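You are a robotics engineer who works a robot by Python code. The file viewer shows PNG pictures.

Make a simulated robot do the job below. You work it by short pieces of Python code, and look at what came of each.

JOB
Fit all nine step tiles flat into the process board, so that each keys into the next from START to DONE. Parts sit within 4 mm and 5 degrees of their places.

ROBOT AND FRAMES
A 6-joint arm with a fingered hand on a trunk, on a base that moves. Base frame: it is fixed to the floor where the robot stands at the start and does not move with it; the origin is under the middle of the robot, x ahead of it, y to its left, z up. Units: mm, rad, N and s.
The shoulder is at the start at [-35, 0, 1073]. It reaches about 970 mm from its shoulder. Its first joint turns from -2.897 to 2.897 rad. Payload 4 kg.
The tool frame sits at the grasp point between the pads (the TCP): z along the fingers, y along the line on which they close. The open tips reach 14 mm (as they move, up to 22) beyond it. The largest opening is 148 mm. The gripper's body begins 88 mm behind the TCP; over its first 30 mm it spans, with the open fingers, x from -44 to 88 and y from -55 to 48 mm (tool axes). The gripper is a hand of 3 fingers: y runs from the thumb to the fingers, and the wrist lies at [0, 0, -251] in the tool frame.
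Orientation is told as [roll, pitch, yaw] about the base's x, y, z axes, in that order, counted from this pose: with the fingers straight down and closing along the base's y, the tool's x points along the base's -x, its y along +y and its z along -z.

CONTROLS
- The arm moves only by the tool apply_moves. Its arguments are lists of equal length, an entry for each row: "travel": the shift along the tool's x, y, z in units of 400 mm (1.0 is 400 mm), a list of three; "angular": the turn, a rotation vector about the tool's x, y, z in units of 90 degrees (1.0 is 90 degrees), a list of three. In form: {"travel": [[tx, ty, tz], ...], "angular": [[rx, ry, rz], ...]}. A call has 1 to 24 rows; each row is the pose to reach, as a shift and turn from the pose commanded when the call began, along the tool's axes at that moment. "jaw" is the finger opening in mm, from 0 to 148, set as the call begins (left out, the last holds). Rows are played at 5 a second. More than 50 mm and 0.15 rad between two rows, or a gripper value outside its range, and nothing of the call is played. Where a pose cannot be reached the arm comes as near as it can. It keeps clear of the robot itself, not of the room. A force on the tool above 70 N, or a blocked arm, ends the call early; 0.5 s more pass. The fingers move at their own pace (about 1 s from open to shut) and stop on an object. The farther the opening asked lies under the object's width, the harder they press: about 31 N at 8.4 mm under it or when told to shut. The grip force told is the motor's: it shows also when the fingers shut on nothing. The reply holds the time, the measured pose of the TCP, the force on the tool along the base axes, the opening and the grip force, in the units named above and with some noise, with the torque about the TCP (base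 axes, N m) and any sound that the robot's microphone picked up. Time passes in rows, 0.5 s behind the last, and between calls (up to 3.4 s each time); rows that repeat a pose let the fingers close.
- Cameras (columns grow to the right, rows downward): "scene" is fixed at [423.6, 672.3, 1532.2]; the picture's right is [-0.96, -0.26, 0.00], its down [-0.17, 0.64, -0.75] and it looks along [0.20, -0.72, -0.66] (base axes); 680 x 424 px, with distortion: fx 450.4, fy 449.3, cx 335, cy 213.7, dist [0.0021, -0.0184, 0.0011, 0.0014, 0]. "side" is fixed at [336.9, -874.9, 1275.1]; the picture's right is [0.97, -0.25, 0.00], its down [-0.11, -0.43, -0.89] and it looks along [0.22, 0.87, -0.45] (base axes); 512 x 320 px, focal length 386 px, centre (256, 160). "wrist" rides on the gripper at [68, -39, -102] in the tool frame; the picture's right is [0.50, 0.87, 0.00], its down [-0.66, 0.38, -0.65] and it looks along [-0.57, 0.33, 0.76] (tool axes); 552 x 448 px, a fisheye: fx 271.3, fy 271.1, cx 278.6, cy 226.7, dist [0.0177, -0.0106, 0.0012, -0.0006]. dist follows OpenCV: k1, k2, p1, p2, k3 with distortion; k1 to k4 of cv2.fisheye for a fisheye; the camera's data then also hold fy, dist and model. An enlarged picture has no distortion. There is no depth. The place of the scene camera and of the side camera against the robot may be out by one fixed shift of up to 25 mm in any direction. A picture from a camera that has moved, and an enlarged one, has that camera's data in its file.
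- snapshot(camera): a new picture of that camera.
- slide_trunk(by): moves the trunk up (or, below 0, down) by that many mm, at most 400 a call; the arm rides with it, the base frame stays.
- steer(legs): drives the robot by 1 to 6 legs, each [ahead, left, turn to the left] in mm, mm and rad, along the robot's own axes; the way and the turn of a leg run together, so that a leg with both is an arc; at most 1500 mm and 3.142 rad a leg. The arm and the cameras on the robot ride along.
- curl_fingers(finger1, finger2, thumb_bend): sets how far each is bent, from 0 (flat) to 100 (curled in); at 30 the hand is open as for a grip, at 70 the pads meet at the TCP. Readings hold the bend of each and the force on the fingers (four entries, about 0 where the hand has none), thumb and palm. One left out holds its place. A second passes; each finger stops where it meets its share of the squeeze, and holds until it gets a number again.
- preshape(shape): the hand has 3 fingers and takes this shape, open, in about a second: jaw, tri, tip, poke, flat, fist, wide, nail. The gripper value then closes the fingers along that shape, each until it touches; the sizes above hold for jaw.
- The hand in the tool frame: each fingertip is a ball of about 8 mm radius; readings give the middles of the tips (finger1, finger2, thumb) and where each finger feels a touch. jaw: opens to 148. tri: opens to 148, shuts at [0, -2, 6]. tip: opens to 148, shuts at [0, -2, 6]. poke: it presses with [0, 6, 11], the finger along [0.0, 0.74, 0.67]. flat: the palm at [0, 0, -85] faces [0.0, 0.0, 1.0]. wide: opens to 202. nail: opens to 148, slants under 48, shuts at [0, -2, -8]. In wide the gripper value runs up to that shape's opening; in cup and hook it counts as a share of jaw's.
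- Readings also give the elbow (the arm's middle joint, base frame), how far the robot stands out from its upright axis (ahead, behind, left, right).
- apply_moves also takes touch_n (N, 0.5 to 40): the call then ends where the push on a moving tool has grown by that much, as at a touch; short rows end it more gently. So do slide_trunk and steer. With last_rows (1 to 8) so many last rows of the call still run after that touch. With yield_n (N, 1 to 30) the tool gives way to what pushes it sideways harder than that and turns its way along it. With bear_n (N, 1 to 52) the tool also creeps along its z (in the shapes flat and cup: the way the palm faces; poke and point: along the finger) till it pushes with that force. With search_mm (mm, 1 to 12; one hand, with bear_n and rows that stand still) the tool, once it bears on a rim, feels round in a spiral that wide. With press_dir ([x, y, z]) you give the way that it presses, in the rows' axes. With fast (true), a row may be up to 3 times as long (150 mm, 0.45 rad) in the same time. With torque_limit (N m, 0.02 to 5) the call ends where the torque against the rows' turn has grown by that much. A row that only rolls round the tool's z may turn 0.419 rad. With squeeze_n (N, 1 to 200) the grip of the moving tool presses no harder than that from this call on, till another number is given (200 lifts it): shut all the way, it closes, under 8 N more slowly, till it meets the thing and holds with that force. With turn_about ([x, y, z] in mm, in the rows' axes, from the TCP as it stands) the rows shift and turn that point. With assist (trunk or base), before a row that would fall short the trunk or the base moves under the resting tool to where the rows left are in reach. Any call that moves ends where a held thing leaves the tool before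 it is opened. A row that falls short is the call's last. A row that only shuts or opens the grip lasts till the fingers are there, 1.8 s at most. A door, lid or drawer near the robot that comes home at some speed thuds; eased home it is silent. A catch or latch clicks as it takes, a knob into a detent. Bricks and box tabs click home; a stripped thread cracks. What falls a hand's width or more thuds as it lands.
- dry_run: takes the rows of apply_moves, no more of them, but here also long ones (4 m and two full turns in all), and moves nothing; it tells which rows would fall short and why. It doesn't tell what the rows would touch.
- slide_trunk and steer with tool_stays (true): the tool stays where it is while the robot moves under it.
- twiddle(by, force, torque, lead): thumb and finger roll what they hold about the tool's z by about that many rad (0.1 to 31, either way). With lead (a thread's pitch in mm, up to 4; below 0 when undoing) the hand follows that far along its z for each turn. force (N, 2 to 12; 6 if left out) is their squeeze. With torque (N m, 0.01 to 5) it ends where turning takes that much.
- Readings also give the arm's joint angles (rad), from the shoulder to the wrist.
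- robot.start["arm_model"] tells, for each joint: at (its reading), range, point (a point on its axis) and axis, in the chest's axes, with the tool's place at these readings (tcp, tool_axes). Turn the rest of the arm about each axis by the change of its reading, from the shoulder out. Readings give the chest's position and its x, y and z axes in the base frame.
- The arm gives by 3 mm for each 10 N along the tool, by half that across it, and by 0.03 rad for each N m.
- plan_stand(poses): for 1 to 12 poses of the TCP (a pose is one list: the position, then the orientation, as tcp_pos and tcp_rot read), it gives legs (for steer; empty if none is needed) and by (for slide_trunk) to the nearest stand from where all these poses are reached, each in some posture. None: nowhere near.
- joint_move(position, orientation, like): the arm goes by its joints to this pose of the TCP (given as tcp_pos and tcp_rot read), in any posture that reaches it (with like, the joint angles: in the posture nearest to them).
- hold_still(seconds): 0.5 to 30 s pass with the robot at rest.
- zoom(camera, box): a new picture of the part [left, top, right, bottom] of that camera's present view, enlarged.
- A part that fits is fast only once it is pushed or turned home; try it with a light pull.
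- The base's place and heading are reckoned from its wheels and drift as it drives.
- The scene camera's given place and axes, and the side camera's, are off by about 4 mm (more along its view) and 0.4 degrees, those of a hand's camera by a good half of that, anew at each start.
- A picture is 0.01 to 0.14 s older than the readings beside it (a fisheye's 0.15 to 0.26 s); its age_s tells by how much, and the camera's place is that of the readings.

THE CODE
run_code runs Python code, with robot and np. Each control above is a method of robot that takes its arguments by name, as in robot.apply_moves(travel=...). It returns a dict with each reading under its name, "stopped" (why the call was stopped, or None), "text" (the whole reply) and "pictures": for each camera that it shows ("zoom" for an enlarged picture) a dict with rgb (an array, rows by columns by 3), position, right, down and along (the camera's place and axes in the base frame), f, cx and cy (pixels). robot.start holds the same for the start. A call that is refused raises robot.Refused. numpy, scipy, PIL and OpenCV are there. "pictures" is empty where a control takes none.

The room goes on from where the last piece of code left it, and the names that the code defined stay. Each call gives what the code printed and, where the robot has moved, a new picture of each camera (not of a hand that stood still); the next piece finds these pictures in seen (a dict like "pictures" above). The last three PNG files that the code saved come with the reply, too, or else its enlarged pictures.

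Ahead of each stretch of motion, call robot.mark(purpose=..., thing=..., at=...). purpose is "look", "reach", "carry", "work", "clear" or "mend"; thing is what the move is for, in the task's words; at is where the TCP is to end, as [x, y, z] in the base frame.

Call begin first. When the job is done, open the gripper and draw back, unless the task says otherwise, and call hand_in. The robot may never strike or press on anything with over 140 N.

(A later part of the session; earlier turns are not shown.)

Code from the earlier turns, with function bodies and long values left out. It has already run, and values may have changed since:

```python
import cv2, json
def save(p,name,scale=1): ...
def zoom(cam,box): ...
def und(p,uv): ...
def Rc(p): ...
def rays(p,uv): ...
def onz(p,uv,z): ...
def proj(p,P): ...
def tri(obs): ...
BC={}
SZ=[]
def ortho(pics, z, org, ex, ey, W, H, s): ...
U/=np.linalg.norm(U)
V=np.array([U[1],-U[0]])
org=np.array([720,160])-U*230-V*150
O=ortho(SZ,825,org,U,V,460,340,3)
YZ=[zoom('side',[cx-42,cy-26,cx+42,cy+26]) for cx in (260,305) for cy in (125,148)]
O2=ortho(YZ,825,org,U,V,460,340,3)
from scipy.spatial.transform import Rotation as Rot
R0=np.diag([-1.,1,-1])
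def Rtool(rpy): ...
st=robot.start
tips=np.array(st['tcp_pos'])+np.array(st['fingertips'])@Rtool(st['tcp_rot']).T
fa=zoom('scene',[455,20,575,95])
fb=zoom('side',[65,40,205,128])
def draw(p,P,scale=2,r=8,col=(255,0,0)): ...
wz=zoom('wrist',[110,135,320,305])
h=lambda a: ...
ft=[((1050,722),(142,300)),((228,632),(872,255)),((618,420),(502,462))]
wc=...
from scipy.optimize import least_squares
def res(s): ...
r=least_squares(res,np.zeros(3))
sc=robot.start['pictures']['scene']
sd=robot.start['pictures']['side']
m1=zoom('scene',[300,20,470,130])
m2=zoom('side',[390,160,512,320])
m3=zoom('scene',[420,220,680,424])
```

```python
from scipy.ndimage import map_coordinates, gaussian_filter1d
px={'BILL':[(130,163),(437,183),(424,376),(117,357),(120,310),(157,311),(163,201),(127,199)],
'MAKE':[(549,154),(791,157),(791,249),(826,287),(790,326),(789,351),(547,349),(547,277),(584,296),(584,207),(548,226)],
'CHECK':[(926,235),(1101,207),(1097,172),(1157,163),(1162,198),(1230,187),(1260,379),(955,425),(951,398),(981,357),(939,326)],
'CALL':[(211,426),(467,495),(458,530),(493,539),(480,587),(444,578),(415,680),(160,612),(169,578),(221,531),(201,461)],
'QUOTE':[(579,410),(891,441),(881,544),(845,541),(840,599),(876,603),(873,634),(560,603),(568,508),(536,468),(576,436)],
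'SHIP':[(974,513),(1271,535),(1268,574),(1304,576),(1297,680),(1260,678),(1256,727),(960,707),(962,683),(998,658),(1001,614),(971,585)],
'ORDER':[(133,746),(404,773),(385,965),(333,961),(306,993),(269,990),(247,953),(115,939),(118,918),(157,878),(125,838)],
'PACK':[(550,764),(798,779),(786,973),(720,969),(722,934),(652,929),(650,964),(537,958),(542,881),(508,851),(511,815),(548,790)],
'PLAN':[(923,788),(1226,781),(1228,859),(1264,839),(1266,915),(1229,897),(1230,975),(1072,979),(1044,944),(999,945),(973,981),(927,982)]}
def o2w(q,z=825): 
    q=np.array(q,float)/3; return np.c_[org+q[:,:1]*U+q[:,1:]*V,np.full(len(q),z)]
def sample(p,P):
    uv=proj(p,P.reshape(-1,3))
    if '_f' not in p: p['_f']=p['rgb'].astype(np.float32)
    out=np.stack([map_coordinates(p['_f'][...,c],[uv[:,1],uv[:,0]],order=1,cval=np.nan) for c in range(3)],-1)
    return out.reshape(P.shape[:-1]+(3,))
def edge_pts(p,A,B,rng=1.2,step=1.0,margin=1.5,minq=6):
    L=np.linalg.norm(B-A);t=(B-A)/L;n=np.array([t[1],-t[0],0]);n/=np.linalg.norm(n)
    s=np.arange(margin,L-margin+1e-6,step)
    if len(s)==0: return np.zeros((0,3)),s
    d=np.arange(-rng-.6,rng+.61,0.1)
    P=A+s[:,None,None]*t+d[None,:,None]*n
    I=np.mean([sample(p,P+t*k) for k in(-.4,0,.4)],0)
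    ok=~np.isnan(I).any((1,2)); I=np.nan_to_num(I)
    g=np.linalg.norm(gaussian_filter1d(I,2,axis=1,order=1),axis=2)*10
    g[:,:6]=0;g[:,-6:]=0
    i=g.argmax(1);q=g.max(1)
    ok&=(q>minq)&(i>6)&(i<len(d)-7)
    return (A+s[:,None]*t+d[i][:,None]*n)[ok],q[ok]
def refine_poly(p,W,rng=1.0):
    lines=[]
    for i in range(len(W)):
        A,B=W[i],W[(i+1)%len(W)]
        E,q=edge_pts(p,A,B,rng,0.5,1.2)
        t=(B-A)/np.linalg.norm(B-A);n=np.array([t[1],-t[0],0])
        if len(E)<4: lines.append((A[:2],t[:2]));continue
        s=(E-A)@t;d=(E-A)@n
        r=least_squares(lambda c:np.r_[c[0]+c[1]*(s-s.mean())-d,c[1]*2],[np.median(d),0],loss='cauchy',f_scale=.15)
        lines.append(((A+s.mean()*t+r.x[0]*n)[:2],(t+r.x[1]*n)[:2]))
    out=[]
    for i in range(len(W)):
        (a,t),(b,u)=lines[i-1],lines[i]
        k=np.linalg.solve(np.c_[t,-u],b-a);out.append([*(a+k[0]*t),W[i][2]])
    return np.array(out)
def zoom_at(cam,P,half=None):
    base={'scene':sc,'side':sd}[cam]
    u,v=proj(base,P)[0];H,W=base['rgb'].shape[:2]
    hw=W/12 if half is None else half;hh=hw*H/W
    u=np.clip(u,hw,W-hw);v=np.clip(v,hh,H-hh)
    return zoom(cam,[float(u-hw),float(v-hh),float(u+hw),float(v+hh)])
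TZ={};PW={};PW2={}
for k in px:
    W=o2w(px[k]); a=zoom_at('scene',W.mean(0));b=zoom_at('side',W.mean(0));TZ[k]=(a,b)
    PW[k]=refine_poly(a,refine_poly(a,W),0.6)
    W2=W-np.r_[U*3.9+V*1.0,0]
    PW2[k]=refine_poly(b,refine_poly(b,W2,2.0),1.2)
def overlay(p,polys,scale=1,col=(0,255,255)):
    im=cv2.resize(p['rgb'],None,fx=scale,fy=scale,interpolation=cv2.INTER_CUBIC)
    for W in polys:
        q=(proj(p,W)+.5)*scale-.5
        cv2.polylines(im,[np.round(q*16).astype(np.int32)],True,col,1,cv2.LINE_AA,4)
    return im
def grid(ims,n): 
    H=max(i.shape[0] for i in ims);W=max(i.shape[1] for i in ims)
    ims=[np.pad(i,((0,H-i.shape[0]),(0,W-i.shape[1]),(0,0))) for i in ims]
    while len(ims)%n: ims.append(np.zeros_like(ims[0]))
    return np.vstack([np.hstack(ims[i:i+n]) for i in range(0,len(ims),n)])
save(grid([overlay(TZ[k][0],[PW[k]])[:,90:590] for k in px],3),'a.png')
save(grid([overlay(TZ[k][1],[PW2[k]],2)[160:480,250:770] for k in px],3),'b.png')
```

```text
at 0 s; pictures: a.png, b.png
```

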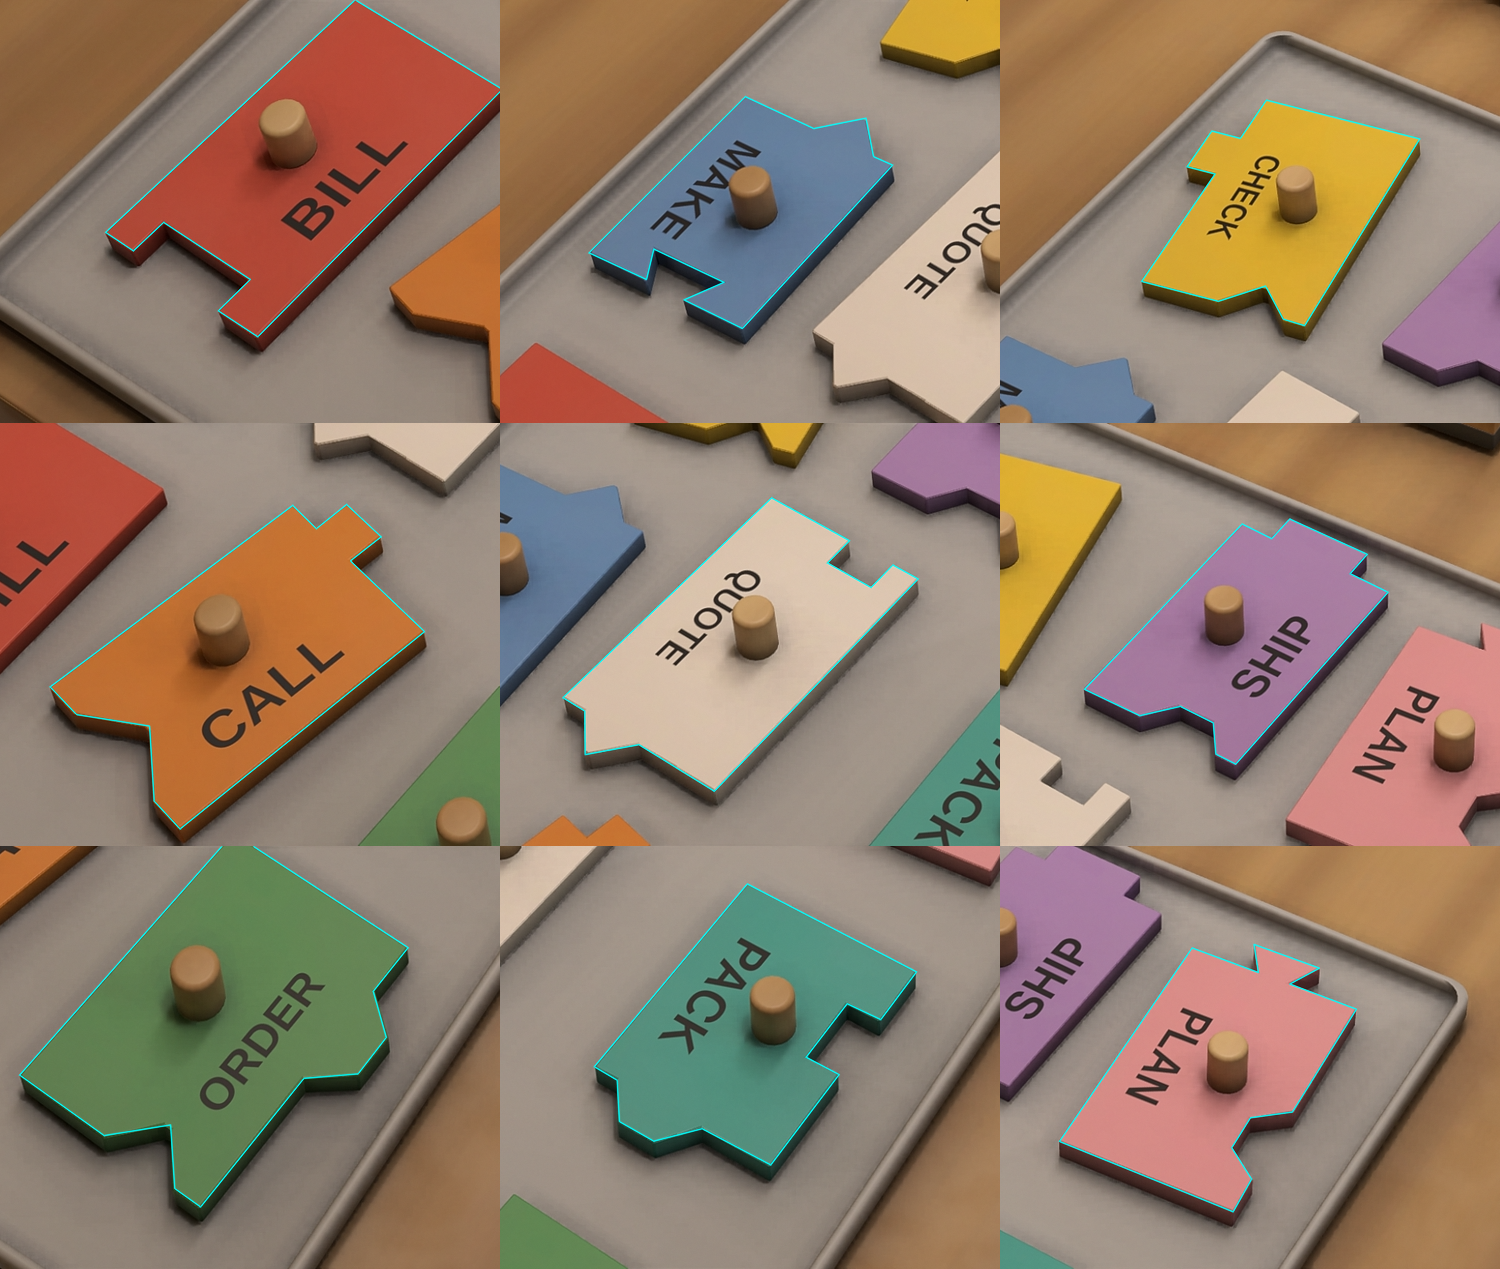

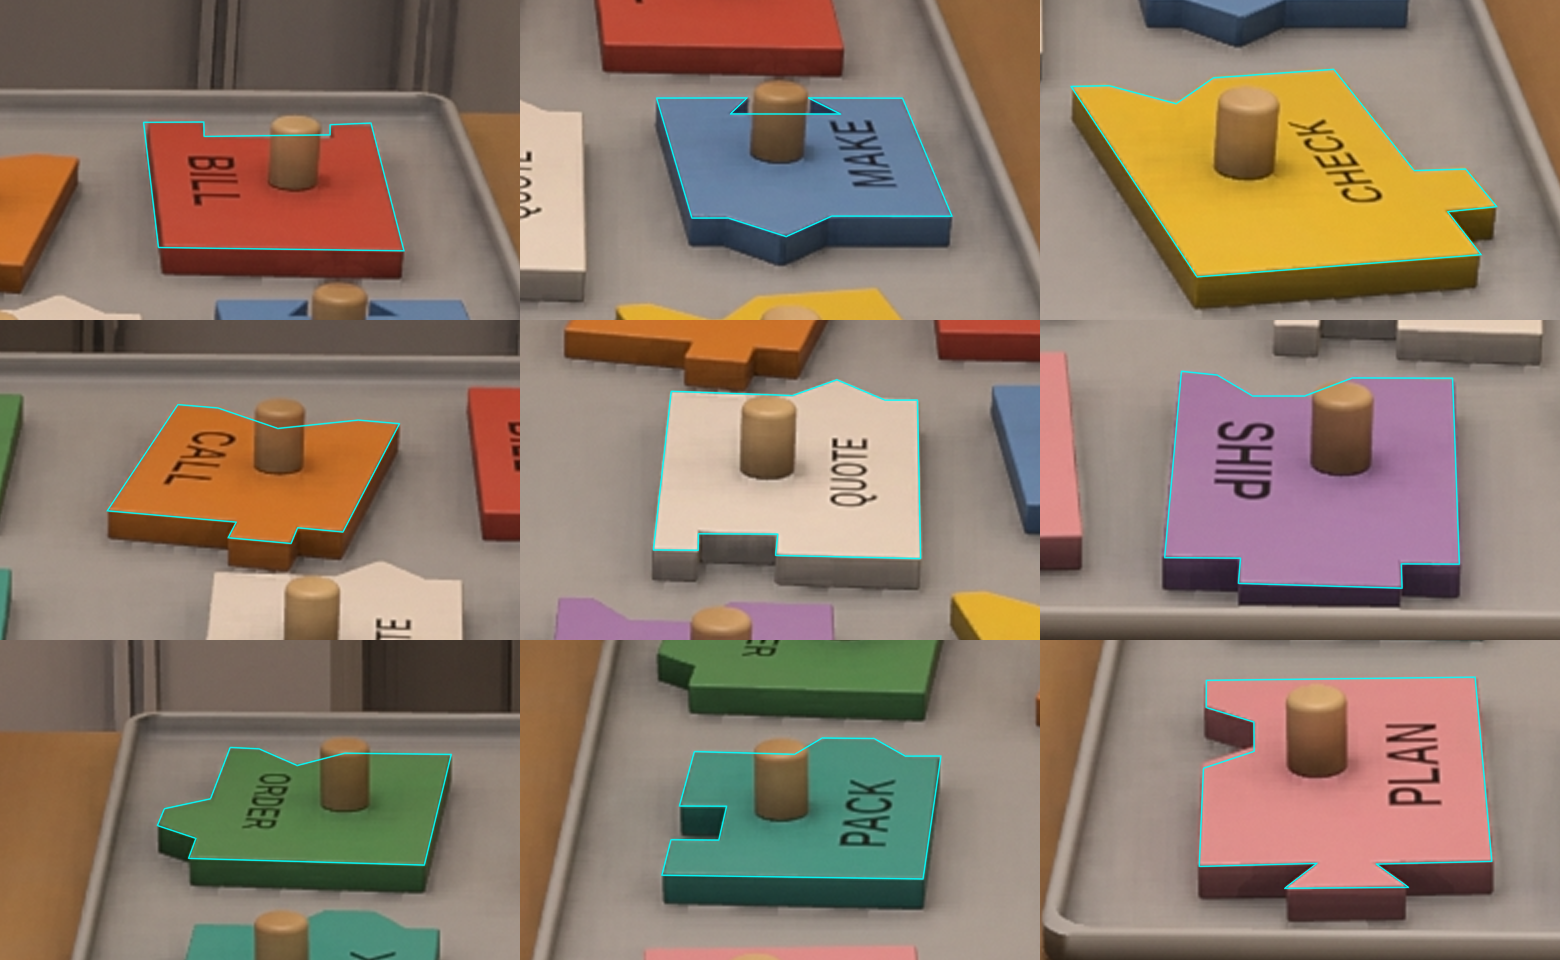

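```python
zb=834.6
o=BC['i_startwall'].copy();o[2]=zb
U3=np.r_[U,0];V3=np.r_[V,0]
Bin=np.array([o,o+288*U3,o+288*U3+198*V3,o+198*V3,o+53*V3,o+34.5*V3+11.7*U3,o+15*V3])
bz1=zoom('scene',[272,115,424,225]); bz2=zoom('side',[262,165,432,290])
Bs=refine_poly(bz1,refine_poly(bz1,Bin,1.8),0.8) if False else None
def refine_lines(p,segs,rng):
    out=[]
    for A,B in segs:
        for rg in (rng,0.7):
            E,q=edge_pts(p,A,B,rg,0.5,2,3)
            t=(B-A)/np.linalg.norm(B-A);n=np.array([t[1],-t[0],0]);s=(E-A)@t;d=(E-A)@n
            r=least_squares(lambda c:np.r_[c[0]+c[1]*(s-s.mean())-d,c[1]*2],[np.median(d),0],loss='cauchy',f_scale=.15)
            L=np.linalg.norm(B-A)
            A,B=A+n*(r.x[0]-r.x[1]*s.mean()),B+n*(r.x[0]+r.x[1]*(L-s.mean()))
        out.append((A,B))
    return out
def isect(l1,l2):
    a,t=l1[0][:2],(l1[1]-l1[0])[:2];b,u=l2[0][:2],(l2[1]-l2[0])[:2]
    k=np.linalg.solve(np.c_[t,-u],b-a);return np.r_[a+k[0]*t,l1[0][2]]
def board_poly(p,rng=2):
    L=refine_lines(p,[(Bin[0],Bin[1]),(Bin[1],Bin[2]),(Bin[2],Bin[3]),(Bin[3],Bin[4]),(Bin[4],Bin[5]),(Bin[5],Bin[6])],rng)
    return np.array([isect(L[3],L[0]),isect(L[0],L[1]),isect(L[1],L[2]),isect(L[2],L[3]),isect(L[3],L[4]),isect(L[4],L[5]),isect(L[5],L[3])])
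B1=board_poly(bz1);B2=board_poly(bz2)
for B in(B1,B2): print(((B-o)@np.c_[U3,V3]).round(1).tolist())
save(overlay(bz1,[B1],2),'a.png');save(overlay(bz2,[B2],2),'b.png')
wz2=zoom('wrist',[280,230,430,345]);save(wz2,'c.png',2);print({k:v for k,v in wz2.items() if k!='rgb'})
```

```text
[[-1.5, 0.8], [287.5, 0.1], [288.8, 198.2], [-0.5, 198.5], [-1.2, 54.2], [11.6, 33.7], [-1.5, 10.5]]
[[-0.0, -0.7], [288.4, -0.8], [287.8, 198.7], [0.0, 198.1], [-0.0, 50.8], [11.8, 32.2], [-0.0, 13.6]]
{'position': array([ 229.9, -369.2, 1218.1]), 'right': array([-5.004e-01,  8.658e-01, -5.000e-04]), 'down': array([0.6553, 0.3791, 0.6534]), 'along': array([ 0.5659,  0.3266, -0.757 ]), 'f': 831.7, 'cx': -4.5, 'cy': 53.1, 'age_s': 0.203}
at 0 s; pictures: a.png, b.png, c.png
```

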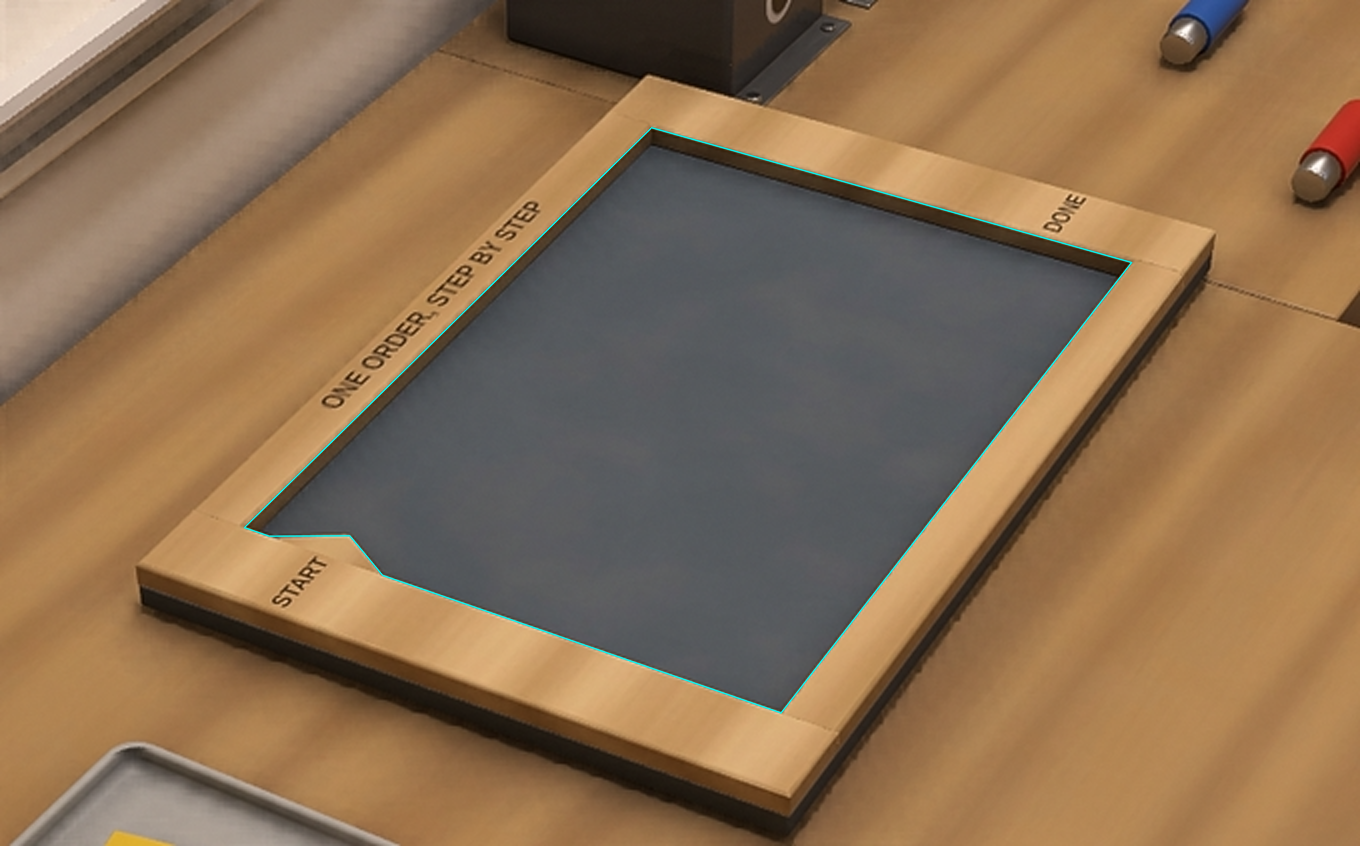

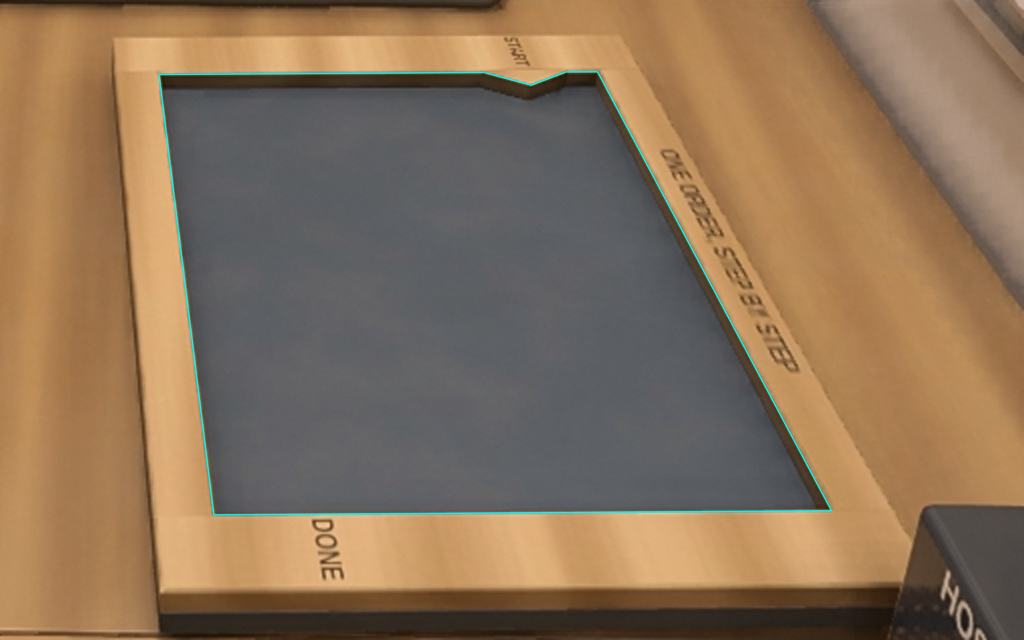

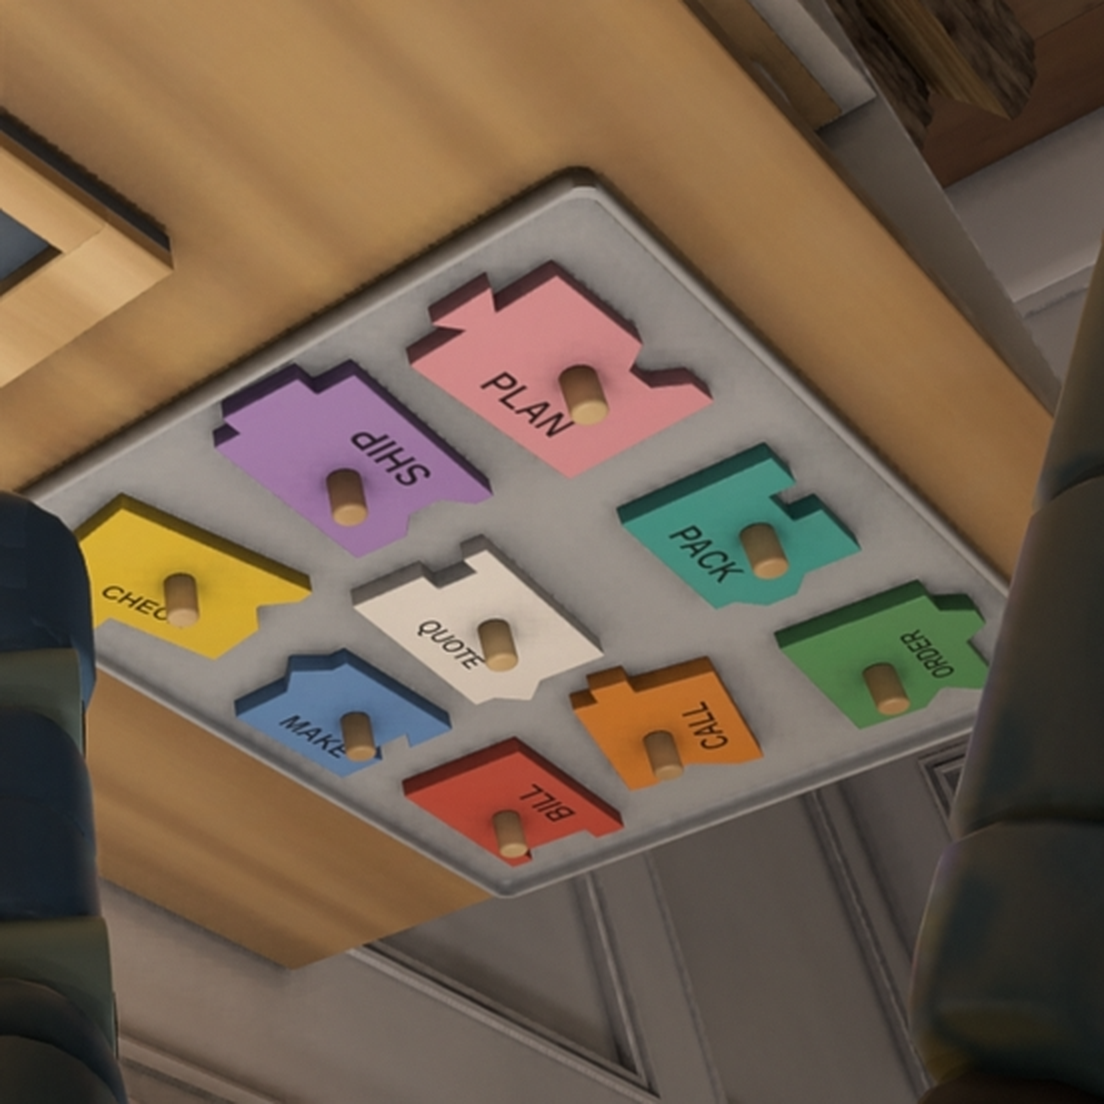

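```python
def corr(p,c):
    q={k:v for k,v in p.items()}
    R=Rot.from_rotvec(c[3:6]).as_matrix()
    q['position']=np.asarray(p['position'])+c[:3]
    M=Rc(p);u_,_,vt=np.linalg.svd(M);M=R@(u_@vt)
    q['right'],q['down'],q['along']=M.T
    return q
names=list(px)
# wrist obs
sh=np.array([9.7,13.4,12.6])
wk={'CHECK':(182,612),'SHIP':(349,511),'PLAN':(589,410),'MAKE':(360,749),'QUOTE':(501,657),'PACK':(770,564),'BILL':(513,847),'CALL':(667,769),'ORDER':(891,701)}
# knob top centres in the 6x zooms (from the grids)
ks={'BILL':(283,119),'MAKE':(750-500,183),'CHECK':(1294-1000,180),'CALL':(218,614-423),'QUOTE':(753-500,611-423),'SHIP':(1224-1000,600-423),'ORDER':(195,967-846),'PACK':(772-500,994-846),'PLAN':(1228-1000,1046-846)}
kd={'BILL':(295,125),'MAKE':(781-520,93),'CHECK':(1248-1040,101),'CALL':(280,409-320),'QUOTE':(768-520,408-320),'SHIP':(1342-1040,396-320),'ORDER':(345,747-640),'PACK':(780-520,751-640),'PLAN':(1316-1040,699-640)}
obs=[] # cam, pic, uv, key, sigma
for k in names:
    a,b=TZ[k]
    for i,(X,Y) in enumerate(zip(PW[k],PW2[k])):
        obs.append((0,a,proj(a,X)[0],('t',k,i),1.));obs.append((1,b,proj(b,Y)[0],('t',k,i),1.))
    obs.append((0,a,np.array(ks[k])+[90,0],('k',k),1.5));obs.append((1,b,h(np.array(kd[k])+[250,160]),('k',k),1.5));obs.append((2,wz2,h(wk[k]),('k',k),1.))
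for i in range(4):
    obs.append((0,bz1,proj(bz1,B1[i])[0],('b',i),.4));obs.append((1,bz2,proj(bz2,B2[i])[0],('b',i),.4))
    obs.append((2,wz,h(wc[['i_startwall','i_donewall','i_donefront','i_startfront'][i]]),('b',i),1.))
for i,(a,b) in enumerate(ft):
    obs.append((0,fa,h(a),('f',i),5));obs.append((1,fb,h(b),('f',i),5))
keys=sorted({o_[3] for o_ in obs if o_[3][0] in 'tk'});ki={k:i for i,k in enumerate(keys)}
x0=np.r_[np.zeros(18),-sh,826.3-12.6,842-12.6,834.6-12.6,o[:2]-sh[:2],np.arctan2(U[1],U[0]),288.5,198.5,
  np.concatenate([(PW[k[1]][k[2]][:2] if k[0]=='t' else PW[k[1]].mean(0)[:2])-sh[:2] for k in keys])]
x0[0:3]=-sh;x0[6:9]=-sh
def pt(x,key):
    if key[0]=='f': return tips[key[1]]
    if key[0]=='b':
        u=np.array([np.cos(x[26]),np.sin(x[26])]);v=np.array([u[1],-u[0]]);i=key[1]
        return np.r_[x[24:26]+u*x[27]*(i in(1,2))+v*x[28]*(i in(2,3)),x[23]]
    j=29+2*ki[key];return np.r_[x[j:j+2],x[21 if key[0]=='t' else 22]]
groups={}
for ob in obs: groups.setdefault(id(ob[1]),[]).append(ob)
def bres(x):
    r=[]
    for g in groups.values():
        c=g[0][0];p=corr(g[0][1],x[6*c:6*c+6])
        r.append(((proj(p,[pt(x,ob[3]) for ob in g])-np.array([ob[2] for ob in g]))/np.array([ob[4] for ob in g])[:,None]).ravel())
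    r+= [(x[0:3]-x[18:21])/3,(x[6:9]-x[18:21])/3,x[12:15]/1.5,x[3:6]/.005,x[9:12]/.005,x[15:18]/.003,x[18:21]/20]
    return np.concatenate(r)
r=least_squares(bres,x0,loss='soft_l1',x_scale='jac',max_nfev=40)
X=r.x;print(X[:29].round(4),np.sqrt(np.mean(r.fun**2)))
```

```text
[-6.066100e+00 -1.367360e+01 -1.306750e+01  1.000000e-03 -4.700000e-03
 -1.800000e-03 -4.773100e+00 -1.336390e+01 -1.533050e+01  1.200000e-03
 -2.000000e-04 -3.000000e-04  3.683100e+00  5.285000e-01 -1.211700e+00
 -2.300000e-03 -1.300000e-03 -2.000000e-04 -5.357200e+00 -1.339300e+01
 -1.404110e+01  8.129050e+02  8.298842e+02  8.207911e+02  7.673272e+02
 -1.924424e+02 -1.809600e+00  2.886576e+02  1.987519e+02] 0.49499501527113965
at 0 s; pictures: none, as the robot has not moved
```

```python
CC={'scene':X[0:6].copy(),'side':X[6:12].copy()}
ZT,ZK,ZB=X[21:24]; BO=X[24:26].copy(); BA=X[26]; BW,BH=X[27:29]
U=np.array([np.cos(BA),np.sin(BA)]);V=np.array([U[1],-U[0]])
def rot2(a): return np.array([[np.cos(a),-np.sin(a)],[np.sin(a),np.cos(a)]])
flip={'MAKE','CHECK','QUOTE','PACK','PLAN'}
T={}
for k in names:
    W=np.array([pt(X,('t',k,i))[:2] for i in range(len(px[k]))]);K=pt(X,('k',k))[:2]
    e=np.roll(W,-1,0)-W;L=np.linalg.norm(e,axis=1);a=np.arctan2(e[:,1],e[:,0])
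    a0=a[L.argmax()];d=(a-a0+np.pi/4)%(np.pi/2)-np.pi/4;m=np.abs(d)<.06
    ang=a0+np.sum(d[m]*L[m]**2)/np.sum(L[m]**2)
    ref=BA+(np.pi if k in flip else 0);ang=ref+(ang-ref+np.pi/4)%(np.pi/2)-np.pi/4
    loc=(W-K)@rot2(ang)   # x along reading direction, y up the page
    T[k]=dict(K=K,ang=ang,loc=loc)
    print(k,K.round(1),'rot needed',np.degrees((BA-ang+np.pi)%(2*np.pi)-np.pi).round(1),loc.round(1).tolist())
```

```text
BILL [813.1 264.4] rot needed 3.7 [[-51.0, 27.0], [51.6, 26.9], [51.4, -38.3], [-50.9, -38.4], [-51.2, -21.9], [-38.9, -22.1], [-39.3, 14.7], [-50.8, 14.9]]
MAKE [776.1 139.5] rot needed -179.4 [[40.4, -39.1], [-40.7, -38.7], [-40.7, -8.3], [-53.5, 4.7], [-40.7, 17.8], [-40.6, 26.2], [40.0, 26.2], [40.2, 1.9], [28.0, 8.4], [28.6, -21.1], [39.8, -14.5]]
CHECK [725.1   5.9] rot needed 171.1 [[51.1, -38.4], [-7.9, -38.3], [-8.2, -50.3], [-29.0, -50.3], [-29.3, -38.4], [-52.0, -38.3], [-51.9, 26.5], [51.1, 26.5], [50.6, 17.7], [38.0, 4.8], [50.5, -8.0]]
CALL [717.8 273.6] rot needed 15.3 [[-44.4, 26.6], [44.3, 26.5], [44.2, 14.2], [56.2, 14.6], [56.3, -2.6], [44.2, -2.7], [44.3, -38.5], [-44.3, -38.5], [-44.4, -26.2], [-31.5, -5.5], [-44.2, 13.4]]
QUOTE [684.4 143. ] rot needed -174.3 [[52.8, -38.5], [-52.3, -38.4], [-52.4, -3.5], [-40.3, -3.5], [-40.3, 15.7], [-52.2, 15.5], [-52.3, 26.4], [52.7, 26.4], [52.7, -5.5], [65.3, -17.0], [52.6, -29.2]]
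SHIP [633.1  21.2] rot needed 4.1 [[-49.3, 26.4], [49.6, 26.5], [49.5, 13.4], [61.8, 13.5], [61.5, -21.5], [49.6, -21.4], [49.3, -38.1], [-48.9, -38.0], [-48.8, -29.6], [-37.5, -20.7], [-37.8, -7.1], [-48.8, 2.7]]
ORDER [624.5 316.2] rot needed 5.8 [[-45.5, 26.5], [45.2, 26.4], [45.3, -38.6], [29.1, -38.6], [20.3, -50.1], [7.5, -50.2], [-1.9, -38.6], [-45.1, -38.4], [-45.3, -29.6], [-32.6, -17.1], [-45.0, -4.3]]
PACK [576.7 189.1] rot needed -176.3 [[41.5, -38.8], [-41.4, -38.5], [-41.6, 26.4], [-20.2, 26.4], [-19.5, 14.4], [3.8, 14.4], [3.6, 26.4], [40.9, 26.2], [41.6, 1.6], [52.9, -7.8], [53.0, -20.7], [41.6, -29.8]]
PLAN [540.2  57.7] rot needed 178.8 [[50.3, -38.3], [-50.7, -38.3], [-50.9, -12.2], [-62.7, -19.4], [-62.6, 6.9], [-50.8, 0.4], [-50.7, 26.2], [2.4, 25.9], [11.2, 14.4], [26.0, 14.4], [35.0, 25.9], [50.2, 26.3]]
at 0 s; pictures: none, as the robot has not moved
```

```python
order=['CALL','QUOTE','ORDER','PLAN','MAKE','CHECK','PACK','SHIP','BILL']
goal={'CALL':(45.4,27.4),'QUOTE':(143.2,27.4),'ORDER':(242.2,27.4),'PLAN':(237.1,93.35),'MAKE':(145.5,93.35),'CHECK':(52.7,93.35),'PACK':(42.4,159.3),'SHIP':(134.3,159.3),'BILL':(236.2,159.3)}
def b2w(u,v): return BO+u*U+v*V
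def w2b(P): P=np.asarray(P)[...,:2]-BO; return np.stack([P@U,P@V],-1)
im=np.full((900,1260,3),40,np.uint8)
cv2.rectangle(im,(40,40),(int(40+4*BW),int(40+4*BH)),(255,255,255),1)
for k in order:
    q=np.c_[goal[k][0]+T[k]['loc'][:,0],goal[k][1]-T[k]['loc'][:,1]]*4+40
    cv2.polylines(im,[np.round(q*16).astype(np.int32)],True,tuple(int(c) for c in np.random.randint(120,255,3)),1,cv2.LINE_AA,4)
    cv2.putText(im,k,(int(goal[k][0]*4),int(goal[k][1]*4+60)),0,1,(255,255,255))
save(im,'a.png')
cs=lambda p,c: corr(p,CC[c])
mic,e=tri([(cs(m1,'scene'),np.array([357,160])/1.5),(cs(m2,'side'),np.array([897,77])/2)]);print('mic',mic,w2b(mic),e)
mb,e=tri([(cs(m1,'scene'),np.array([409,442])/1.5),(cs(m2,'side'),np.array([780,597])/2)]);print('micbase',mb,w2b(mb),e)
print('edge',w2b(onz(cs(sc,'scene'),[(472,186),(440,250),(400,315),(345,410),(72,322),(325,120)],804)).round())
YP=-0.24
wrap=lambda a:(a+np.pi)%(2*np.pi)-np.pi
for k in order:
    T[k]['d']=wrap(BA-T[k]['ang'])
    if k in flip: T[k]['d']%=2*np.pi
    T[k]['ypick']=YP-T[k]['d']
poses=[]
for k in ['BILL','ORDER','MAKE','CHECK','PLAN','CALL']: poses.append([*T[k]['K'],828,0,0,wrap(T[k]['ypick'])])
poses.append([*T['BILL']['K'],880,0,0,wrap(T['BILL']['ypick'])])
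for k in ['ORDER','CALL','BILL','PACK']: poses.append([*b2w(*goal[k]),836,0,0,YP])
poses.append([*b2w(*goal['ORDER']),880,0,0,YP])
poses=[[float(v) for v in p] for p in poses]
print(np.round(poses,2))
print(robot.plan_stand(poses=poses))
```

```text
mic [ 684.99682837 -570.08221698 1036.95278949] [386.39785017  -9.31615279] [np.float64(0.01748807333376549), np.float64(0.01748807333329006)]
micbase [ 659.32342364 -607.16569717  872.61135251] [428.50104949   6.85879143] [np.float64(0.7330040329461653), np.float64(0.7330040329459719)]
edge [[ 231.  404.]
 [ -29.  407.]
 [-231.  396.]
 [-444.  390.]
 [-545. -144.]
 [ 346.  -99.]]
[[ 8.1307e+02  2.6443e+02  8.2800e+02  0.0000e+00  0.0000e+00 -3.0000e-01]
 [ 6.2454e+02  3.1620e+02  8.2800e+02  0.0000e+00  0.0000e+00 -3.4000e-01]
 [ 7.7613e+02  1.3953e+02  8.2800e+02  0.0000e+00  0.0000e+00  2.8900e+00]
 [ 7.2508e+02  5.8600e+00  8.2800e+02  0.0000e+00  0.0000e+00  3.0600e+00]
 [ 5.4025e+02  5.7720e+01  8.2800e+02  0.0000e+00  0.0000e+00  2.9200e+00]
 [ 7.1778e+02  2.7360e+02  8.2800e+02  0.0000e+00  0.0000e+00 -5.1000e-01]
 [ 8.1307e+02  2.6443e+02  8.8000e+02  0.0000e+00  0.0000e+00 -3.0000e-01]
 [ 6.8342e+02 -4.2129e+02  8.3600e+02  0.0000e+00  0.0000e+00 -2.4000e-01]
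 [ 7.2997e+02 -2.3007e+02  8.3600e+02  0.0000e+00  0.0000e+00 -2.4000e-01]
 [ 5.5669e+02 -3.8427e+02  8.3600e+02  0.0000e+00  0.0000e+00 -2.4000e-01]
 [ 6.0252e+02 -1.9597e+02  8.3600e+02  0.0000e+00  0.0000e+00 -2.4000e-01]
 [ 6.8342e+02 -4.2129e+02  8.8000e+02  0.0000e+00  0.0000e+00 -2.4000e-01]]
{'stopped': None, 'text': 'legs: None\nby: None', 'legs': None, 'by': None, 'pictures': {}}
at 0 s; pictures: scene, wrist, side, a.png
```

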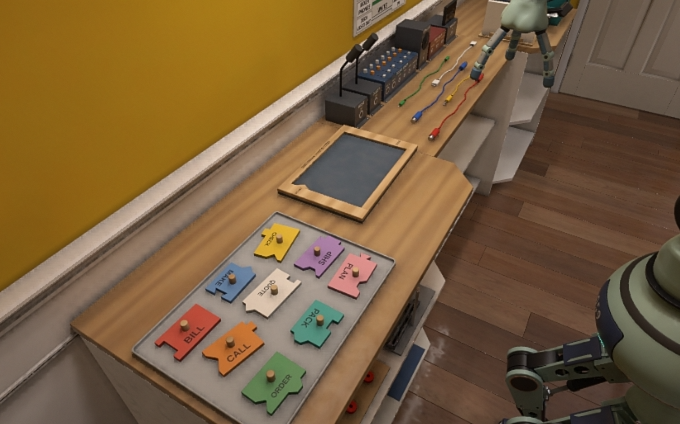

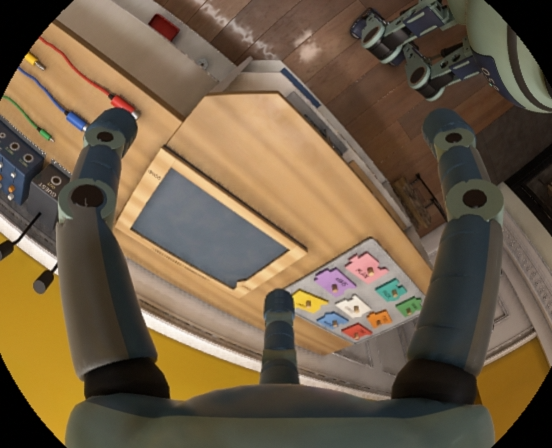

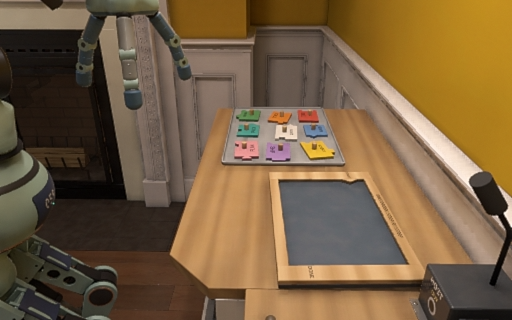

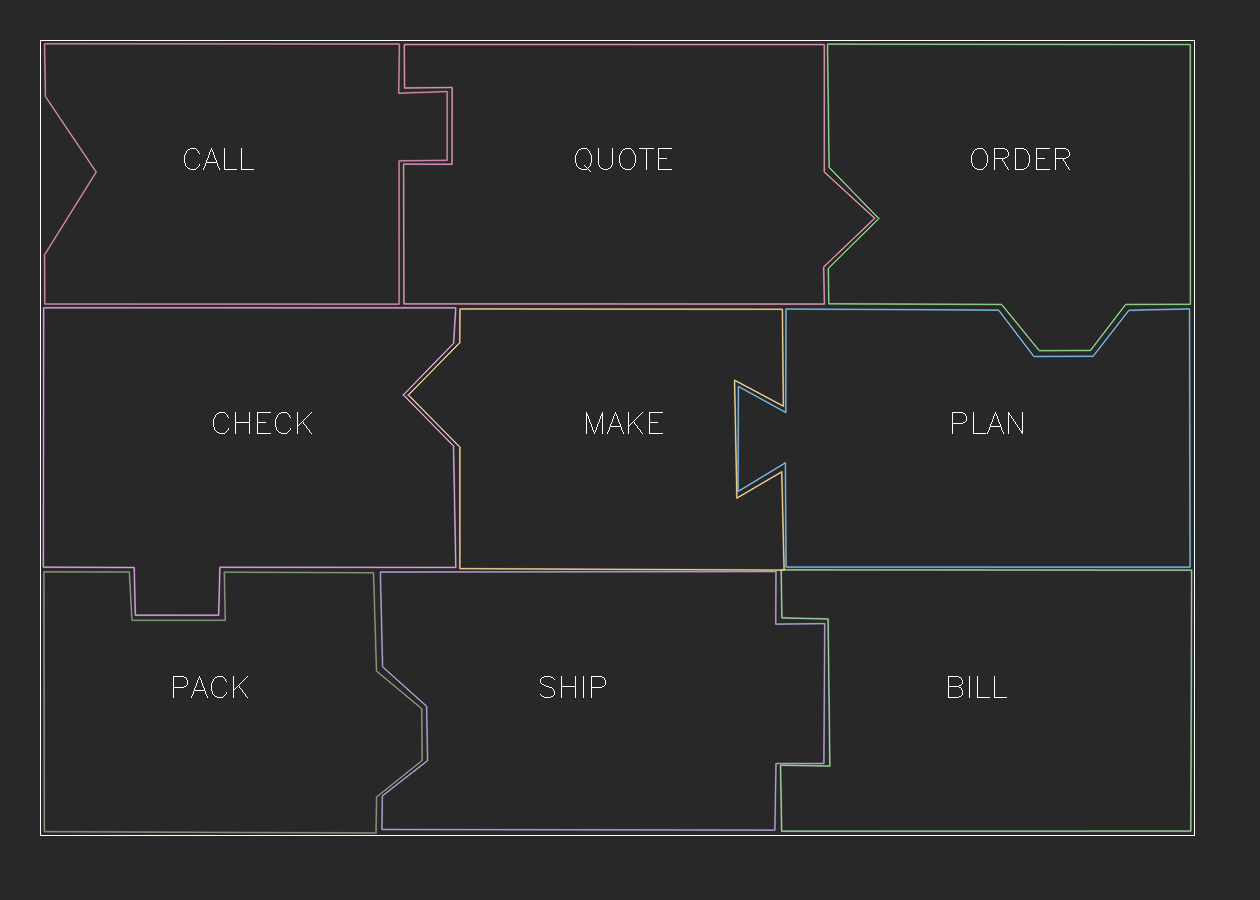

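```python
def pk(k,z=828,y=None): return [float(v) for v in [*T[k]['K'],z,0,0,wrap(T[k]['ypick']) if y is None else y]]
def pl(k,z=836,y=YP): return [float(v) for v in [*b2w(*goal[k]),z,0,0,y]]
for k in order:
    print(k,'pick',robot.plan_stand(poses=[pk(k)])['text'].replace('\n',' '),'| place',robot.plan_stand(poses=[pl(k)])['text'].replace('\n',' '),'| both',robot.plan_stand(poses=[pk(k),pl(k)])['text'].replace('\n',' '))
a=zoom('side',[0,150,256,320]);save(a,'a.png',2)
b=zoom('wrist',[330,0,552,180]);save(b,'b.png',2)
c=zoom('scene',[480,290,680,424]);save(c,'c.png',2)
```

```text
CALL pick legs: [[225.0, 375.0, 0.0]] by: 0.0 | place legs: [[75.0, -150.0, 0.0], [0.0, 0.0, 1.047]] by: 0.0 | both legs: [[150.0, 150.0, 0.0], [0.0, 0.0, 1.571]] by: 0.0
QUOTE pick legs: [[150.0, 150.0, 0.0]] by: 0.0 | place legs: [[75.0, -150.0, 0.0], [0.0, 0.0, 0.262]] by: 0.0 | both legs: [[75.0, -75.0, 0.0], [0.0, 0.0, 1.047]] by: 0.0
ORDER pick legs: [[150.0, 150.0, 0.0]] by: 0.0 | place legs: [[75.0, -450.0, 0.0]] by: 0.0 | both legs: None by: None
PLAN pick legs: [] by: 0.0 | place legs: [[75.0, -450.0, 0.0]] by: 0.0 | both legs: [[75.0, -150.0, 0.0]] by: 0.0
MAKE pick legs: [[225.0, 375.0, 0.0]] by: 0.0 | place legs: [[75.0, -150.0, 0.0]] by: 0.0 | both legs: [[150.0, 150.0, 0.0], [0.0, 0.0, 0.524]] by: 0.0
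CHECK pick legs: [[150.0, 150.0, 0.0]] by: 0.0 | place legs: [[75.0, -150.0, 0.0]] by: 0.0 | both legs: [[150.0, 150.0, 0.0]] by: 0.0
PACK pick legs: [[75.0, 0.0, 0.0]] by: 0.0 | place legs: [[75.0, -75.0, 0.0]] by: 0.0 | both legs: [[75.0, 0.0, 0.0]] by: 0.0
SHIP pick legs: [[75.0, 0.0, 0.0]] by: 0.0 | place legs: [[75.0, -75.0, 0.0]] by: 0.0 | both legs: [[75.0, -75.0, 0.0]] by: 0.0
BILL pick legs: [[225.0, 375.0, 0.0]] by: 0.0 | place legs: [[75.0, -150.0, 0.0]] by: 0.0 | both legs: [[150.0, 150.0, 0.0], [0.0, 0.0, 1.571]] by: 0.0
at 0 s; pictures: scene, wrist, side, a.png, b.png, c.png
```

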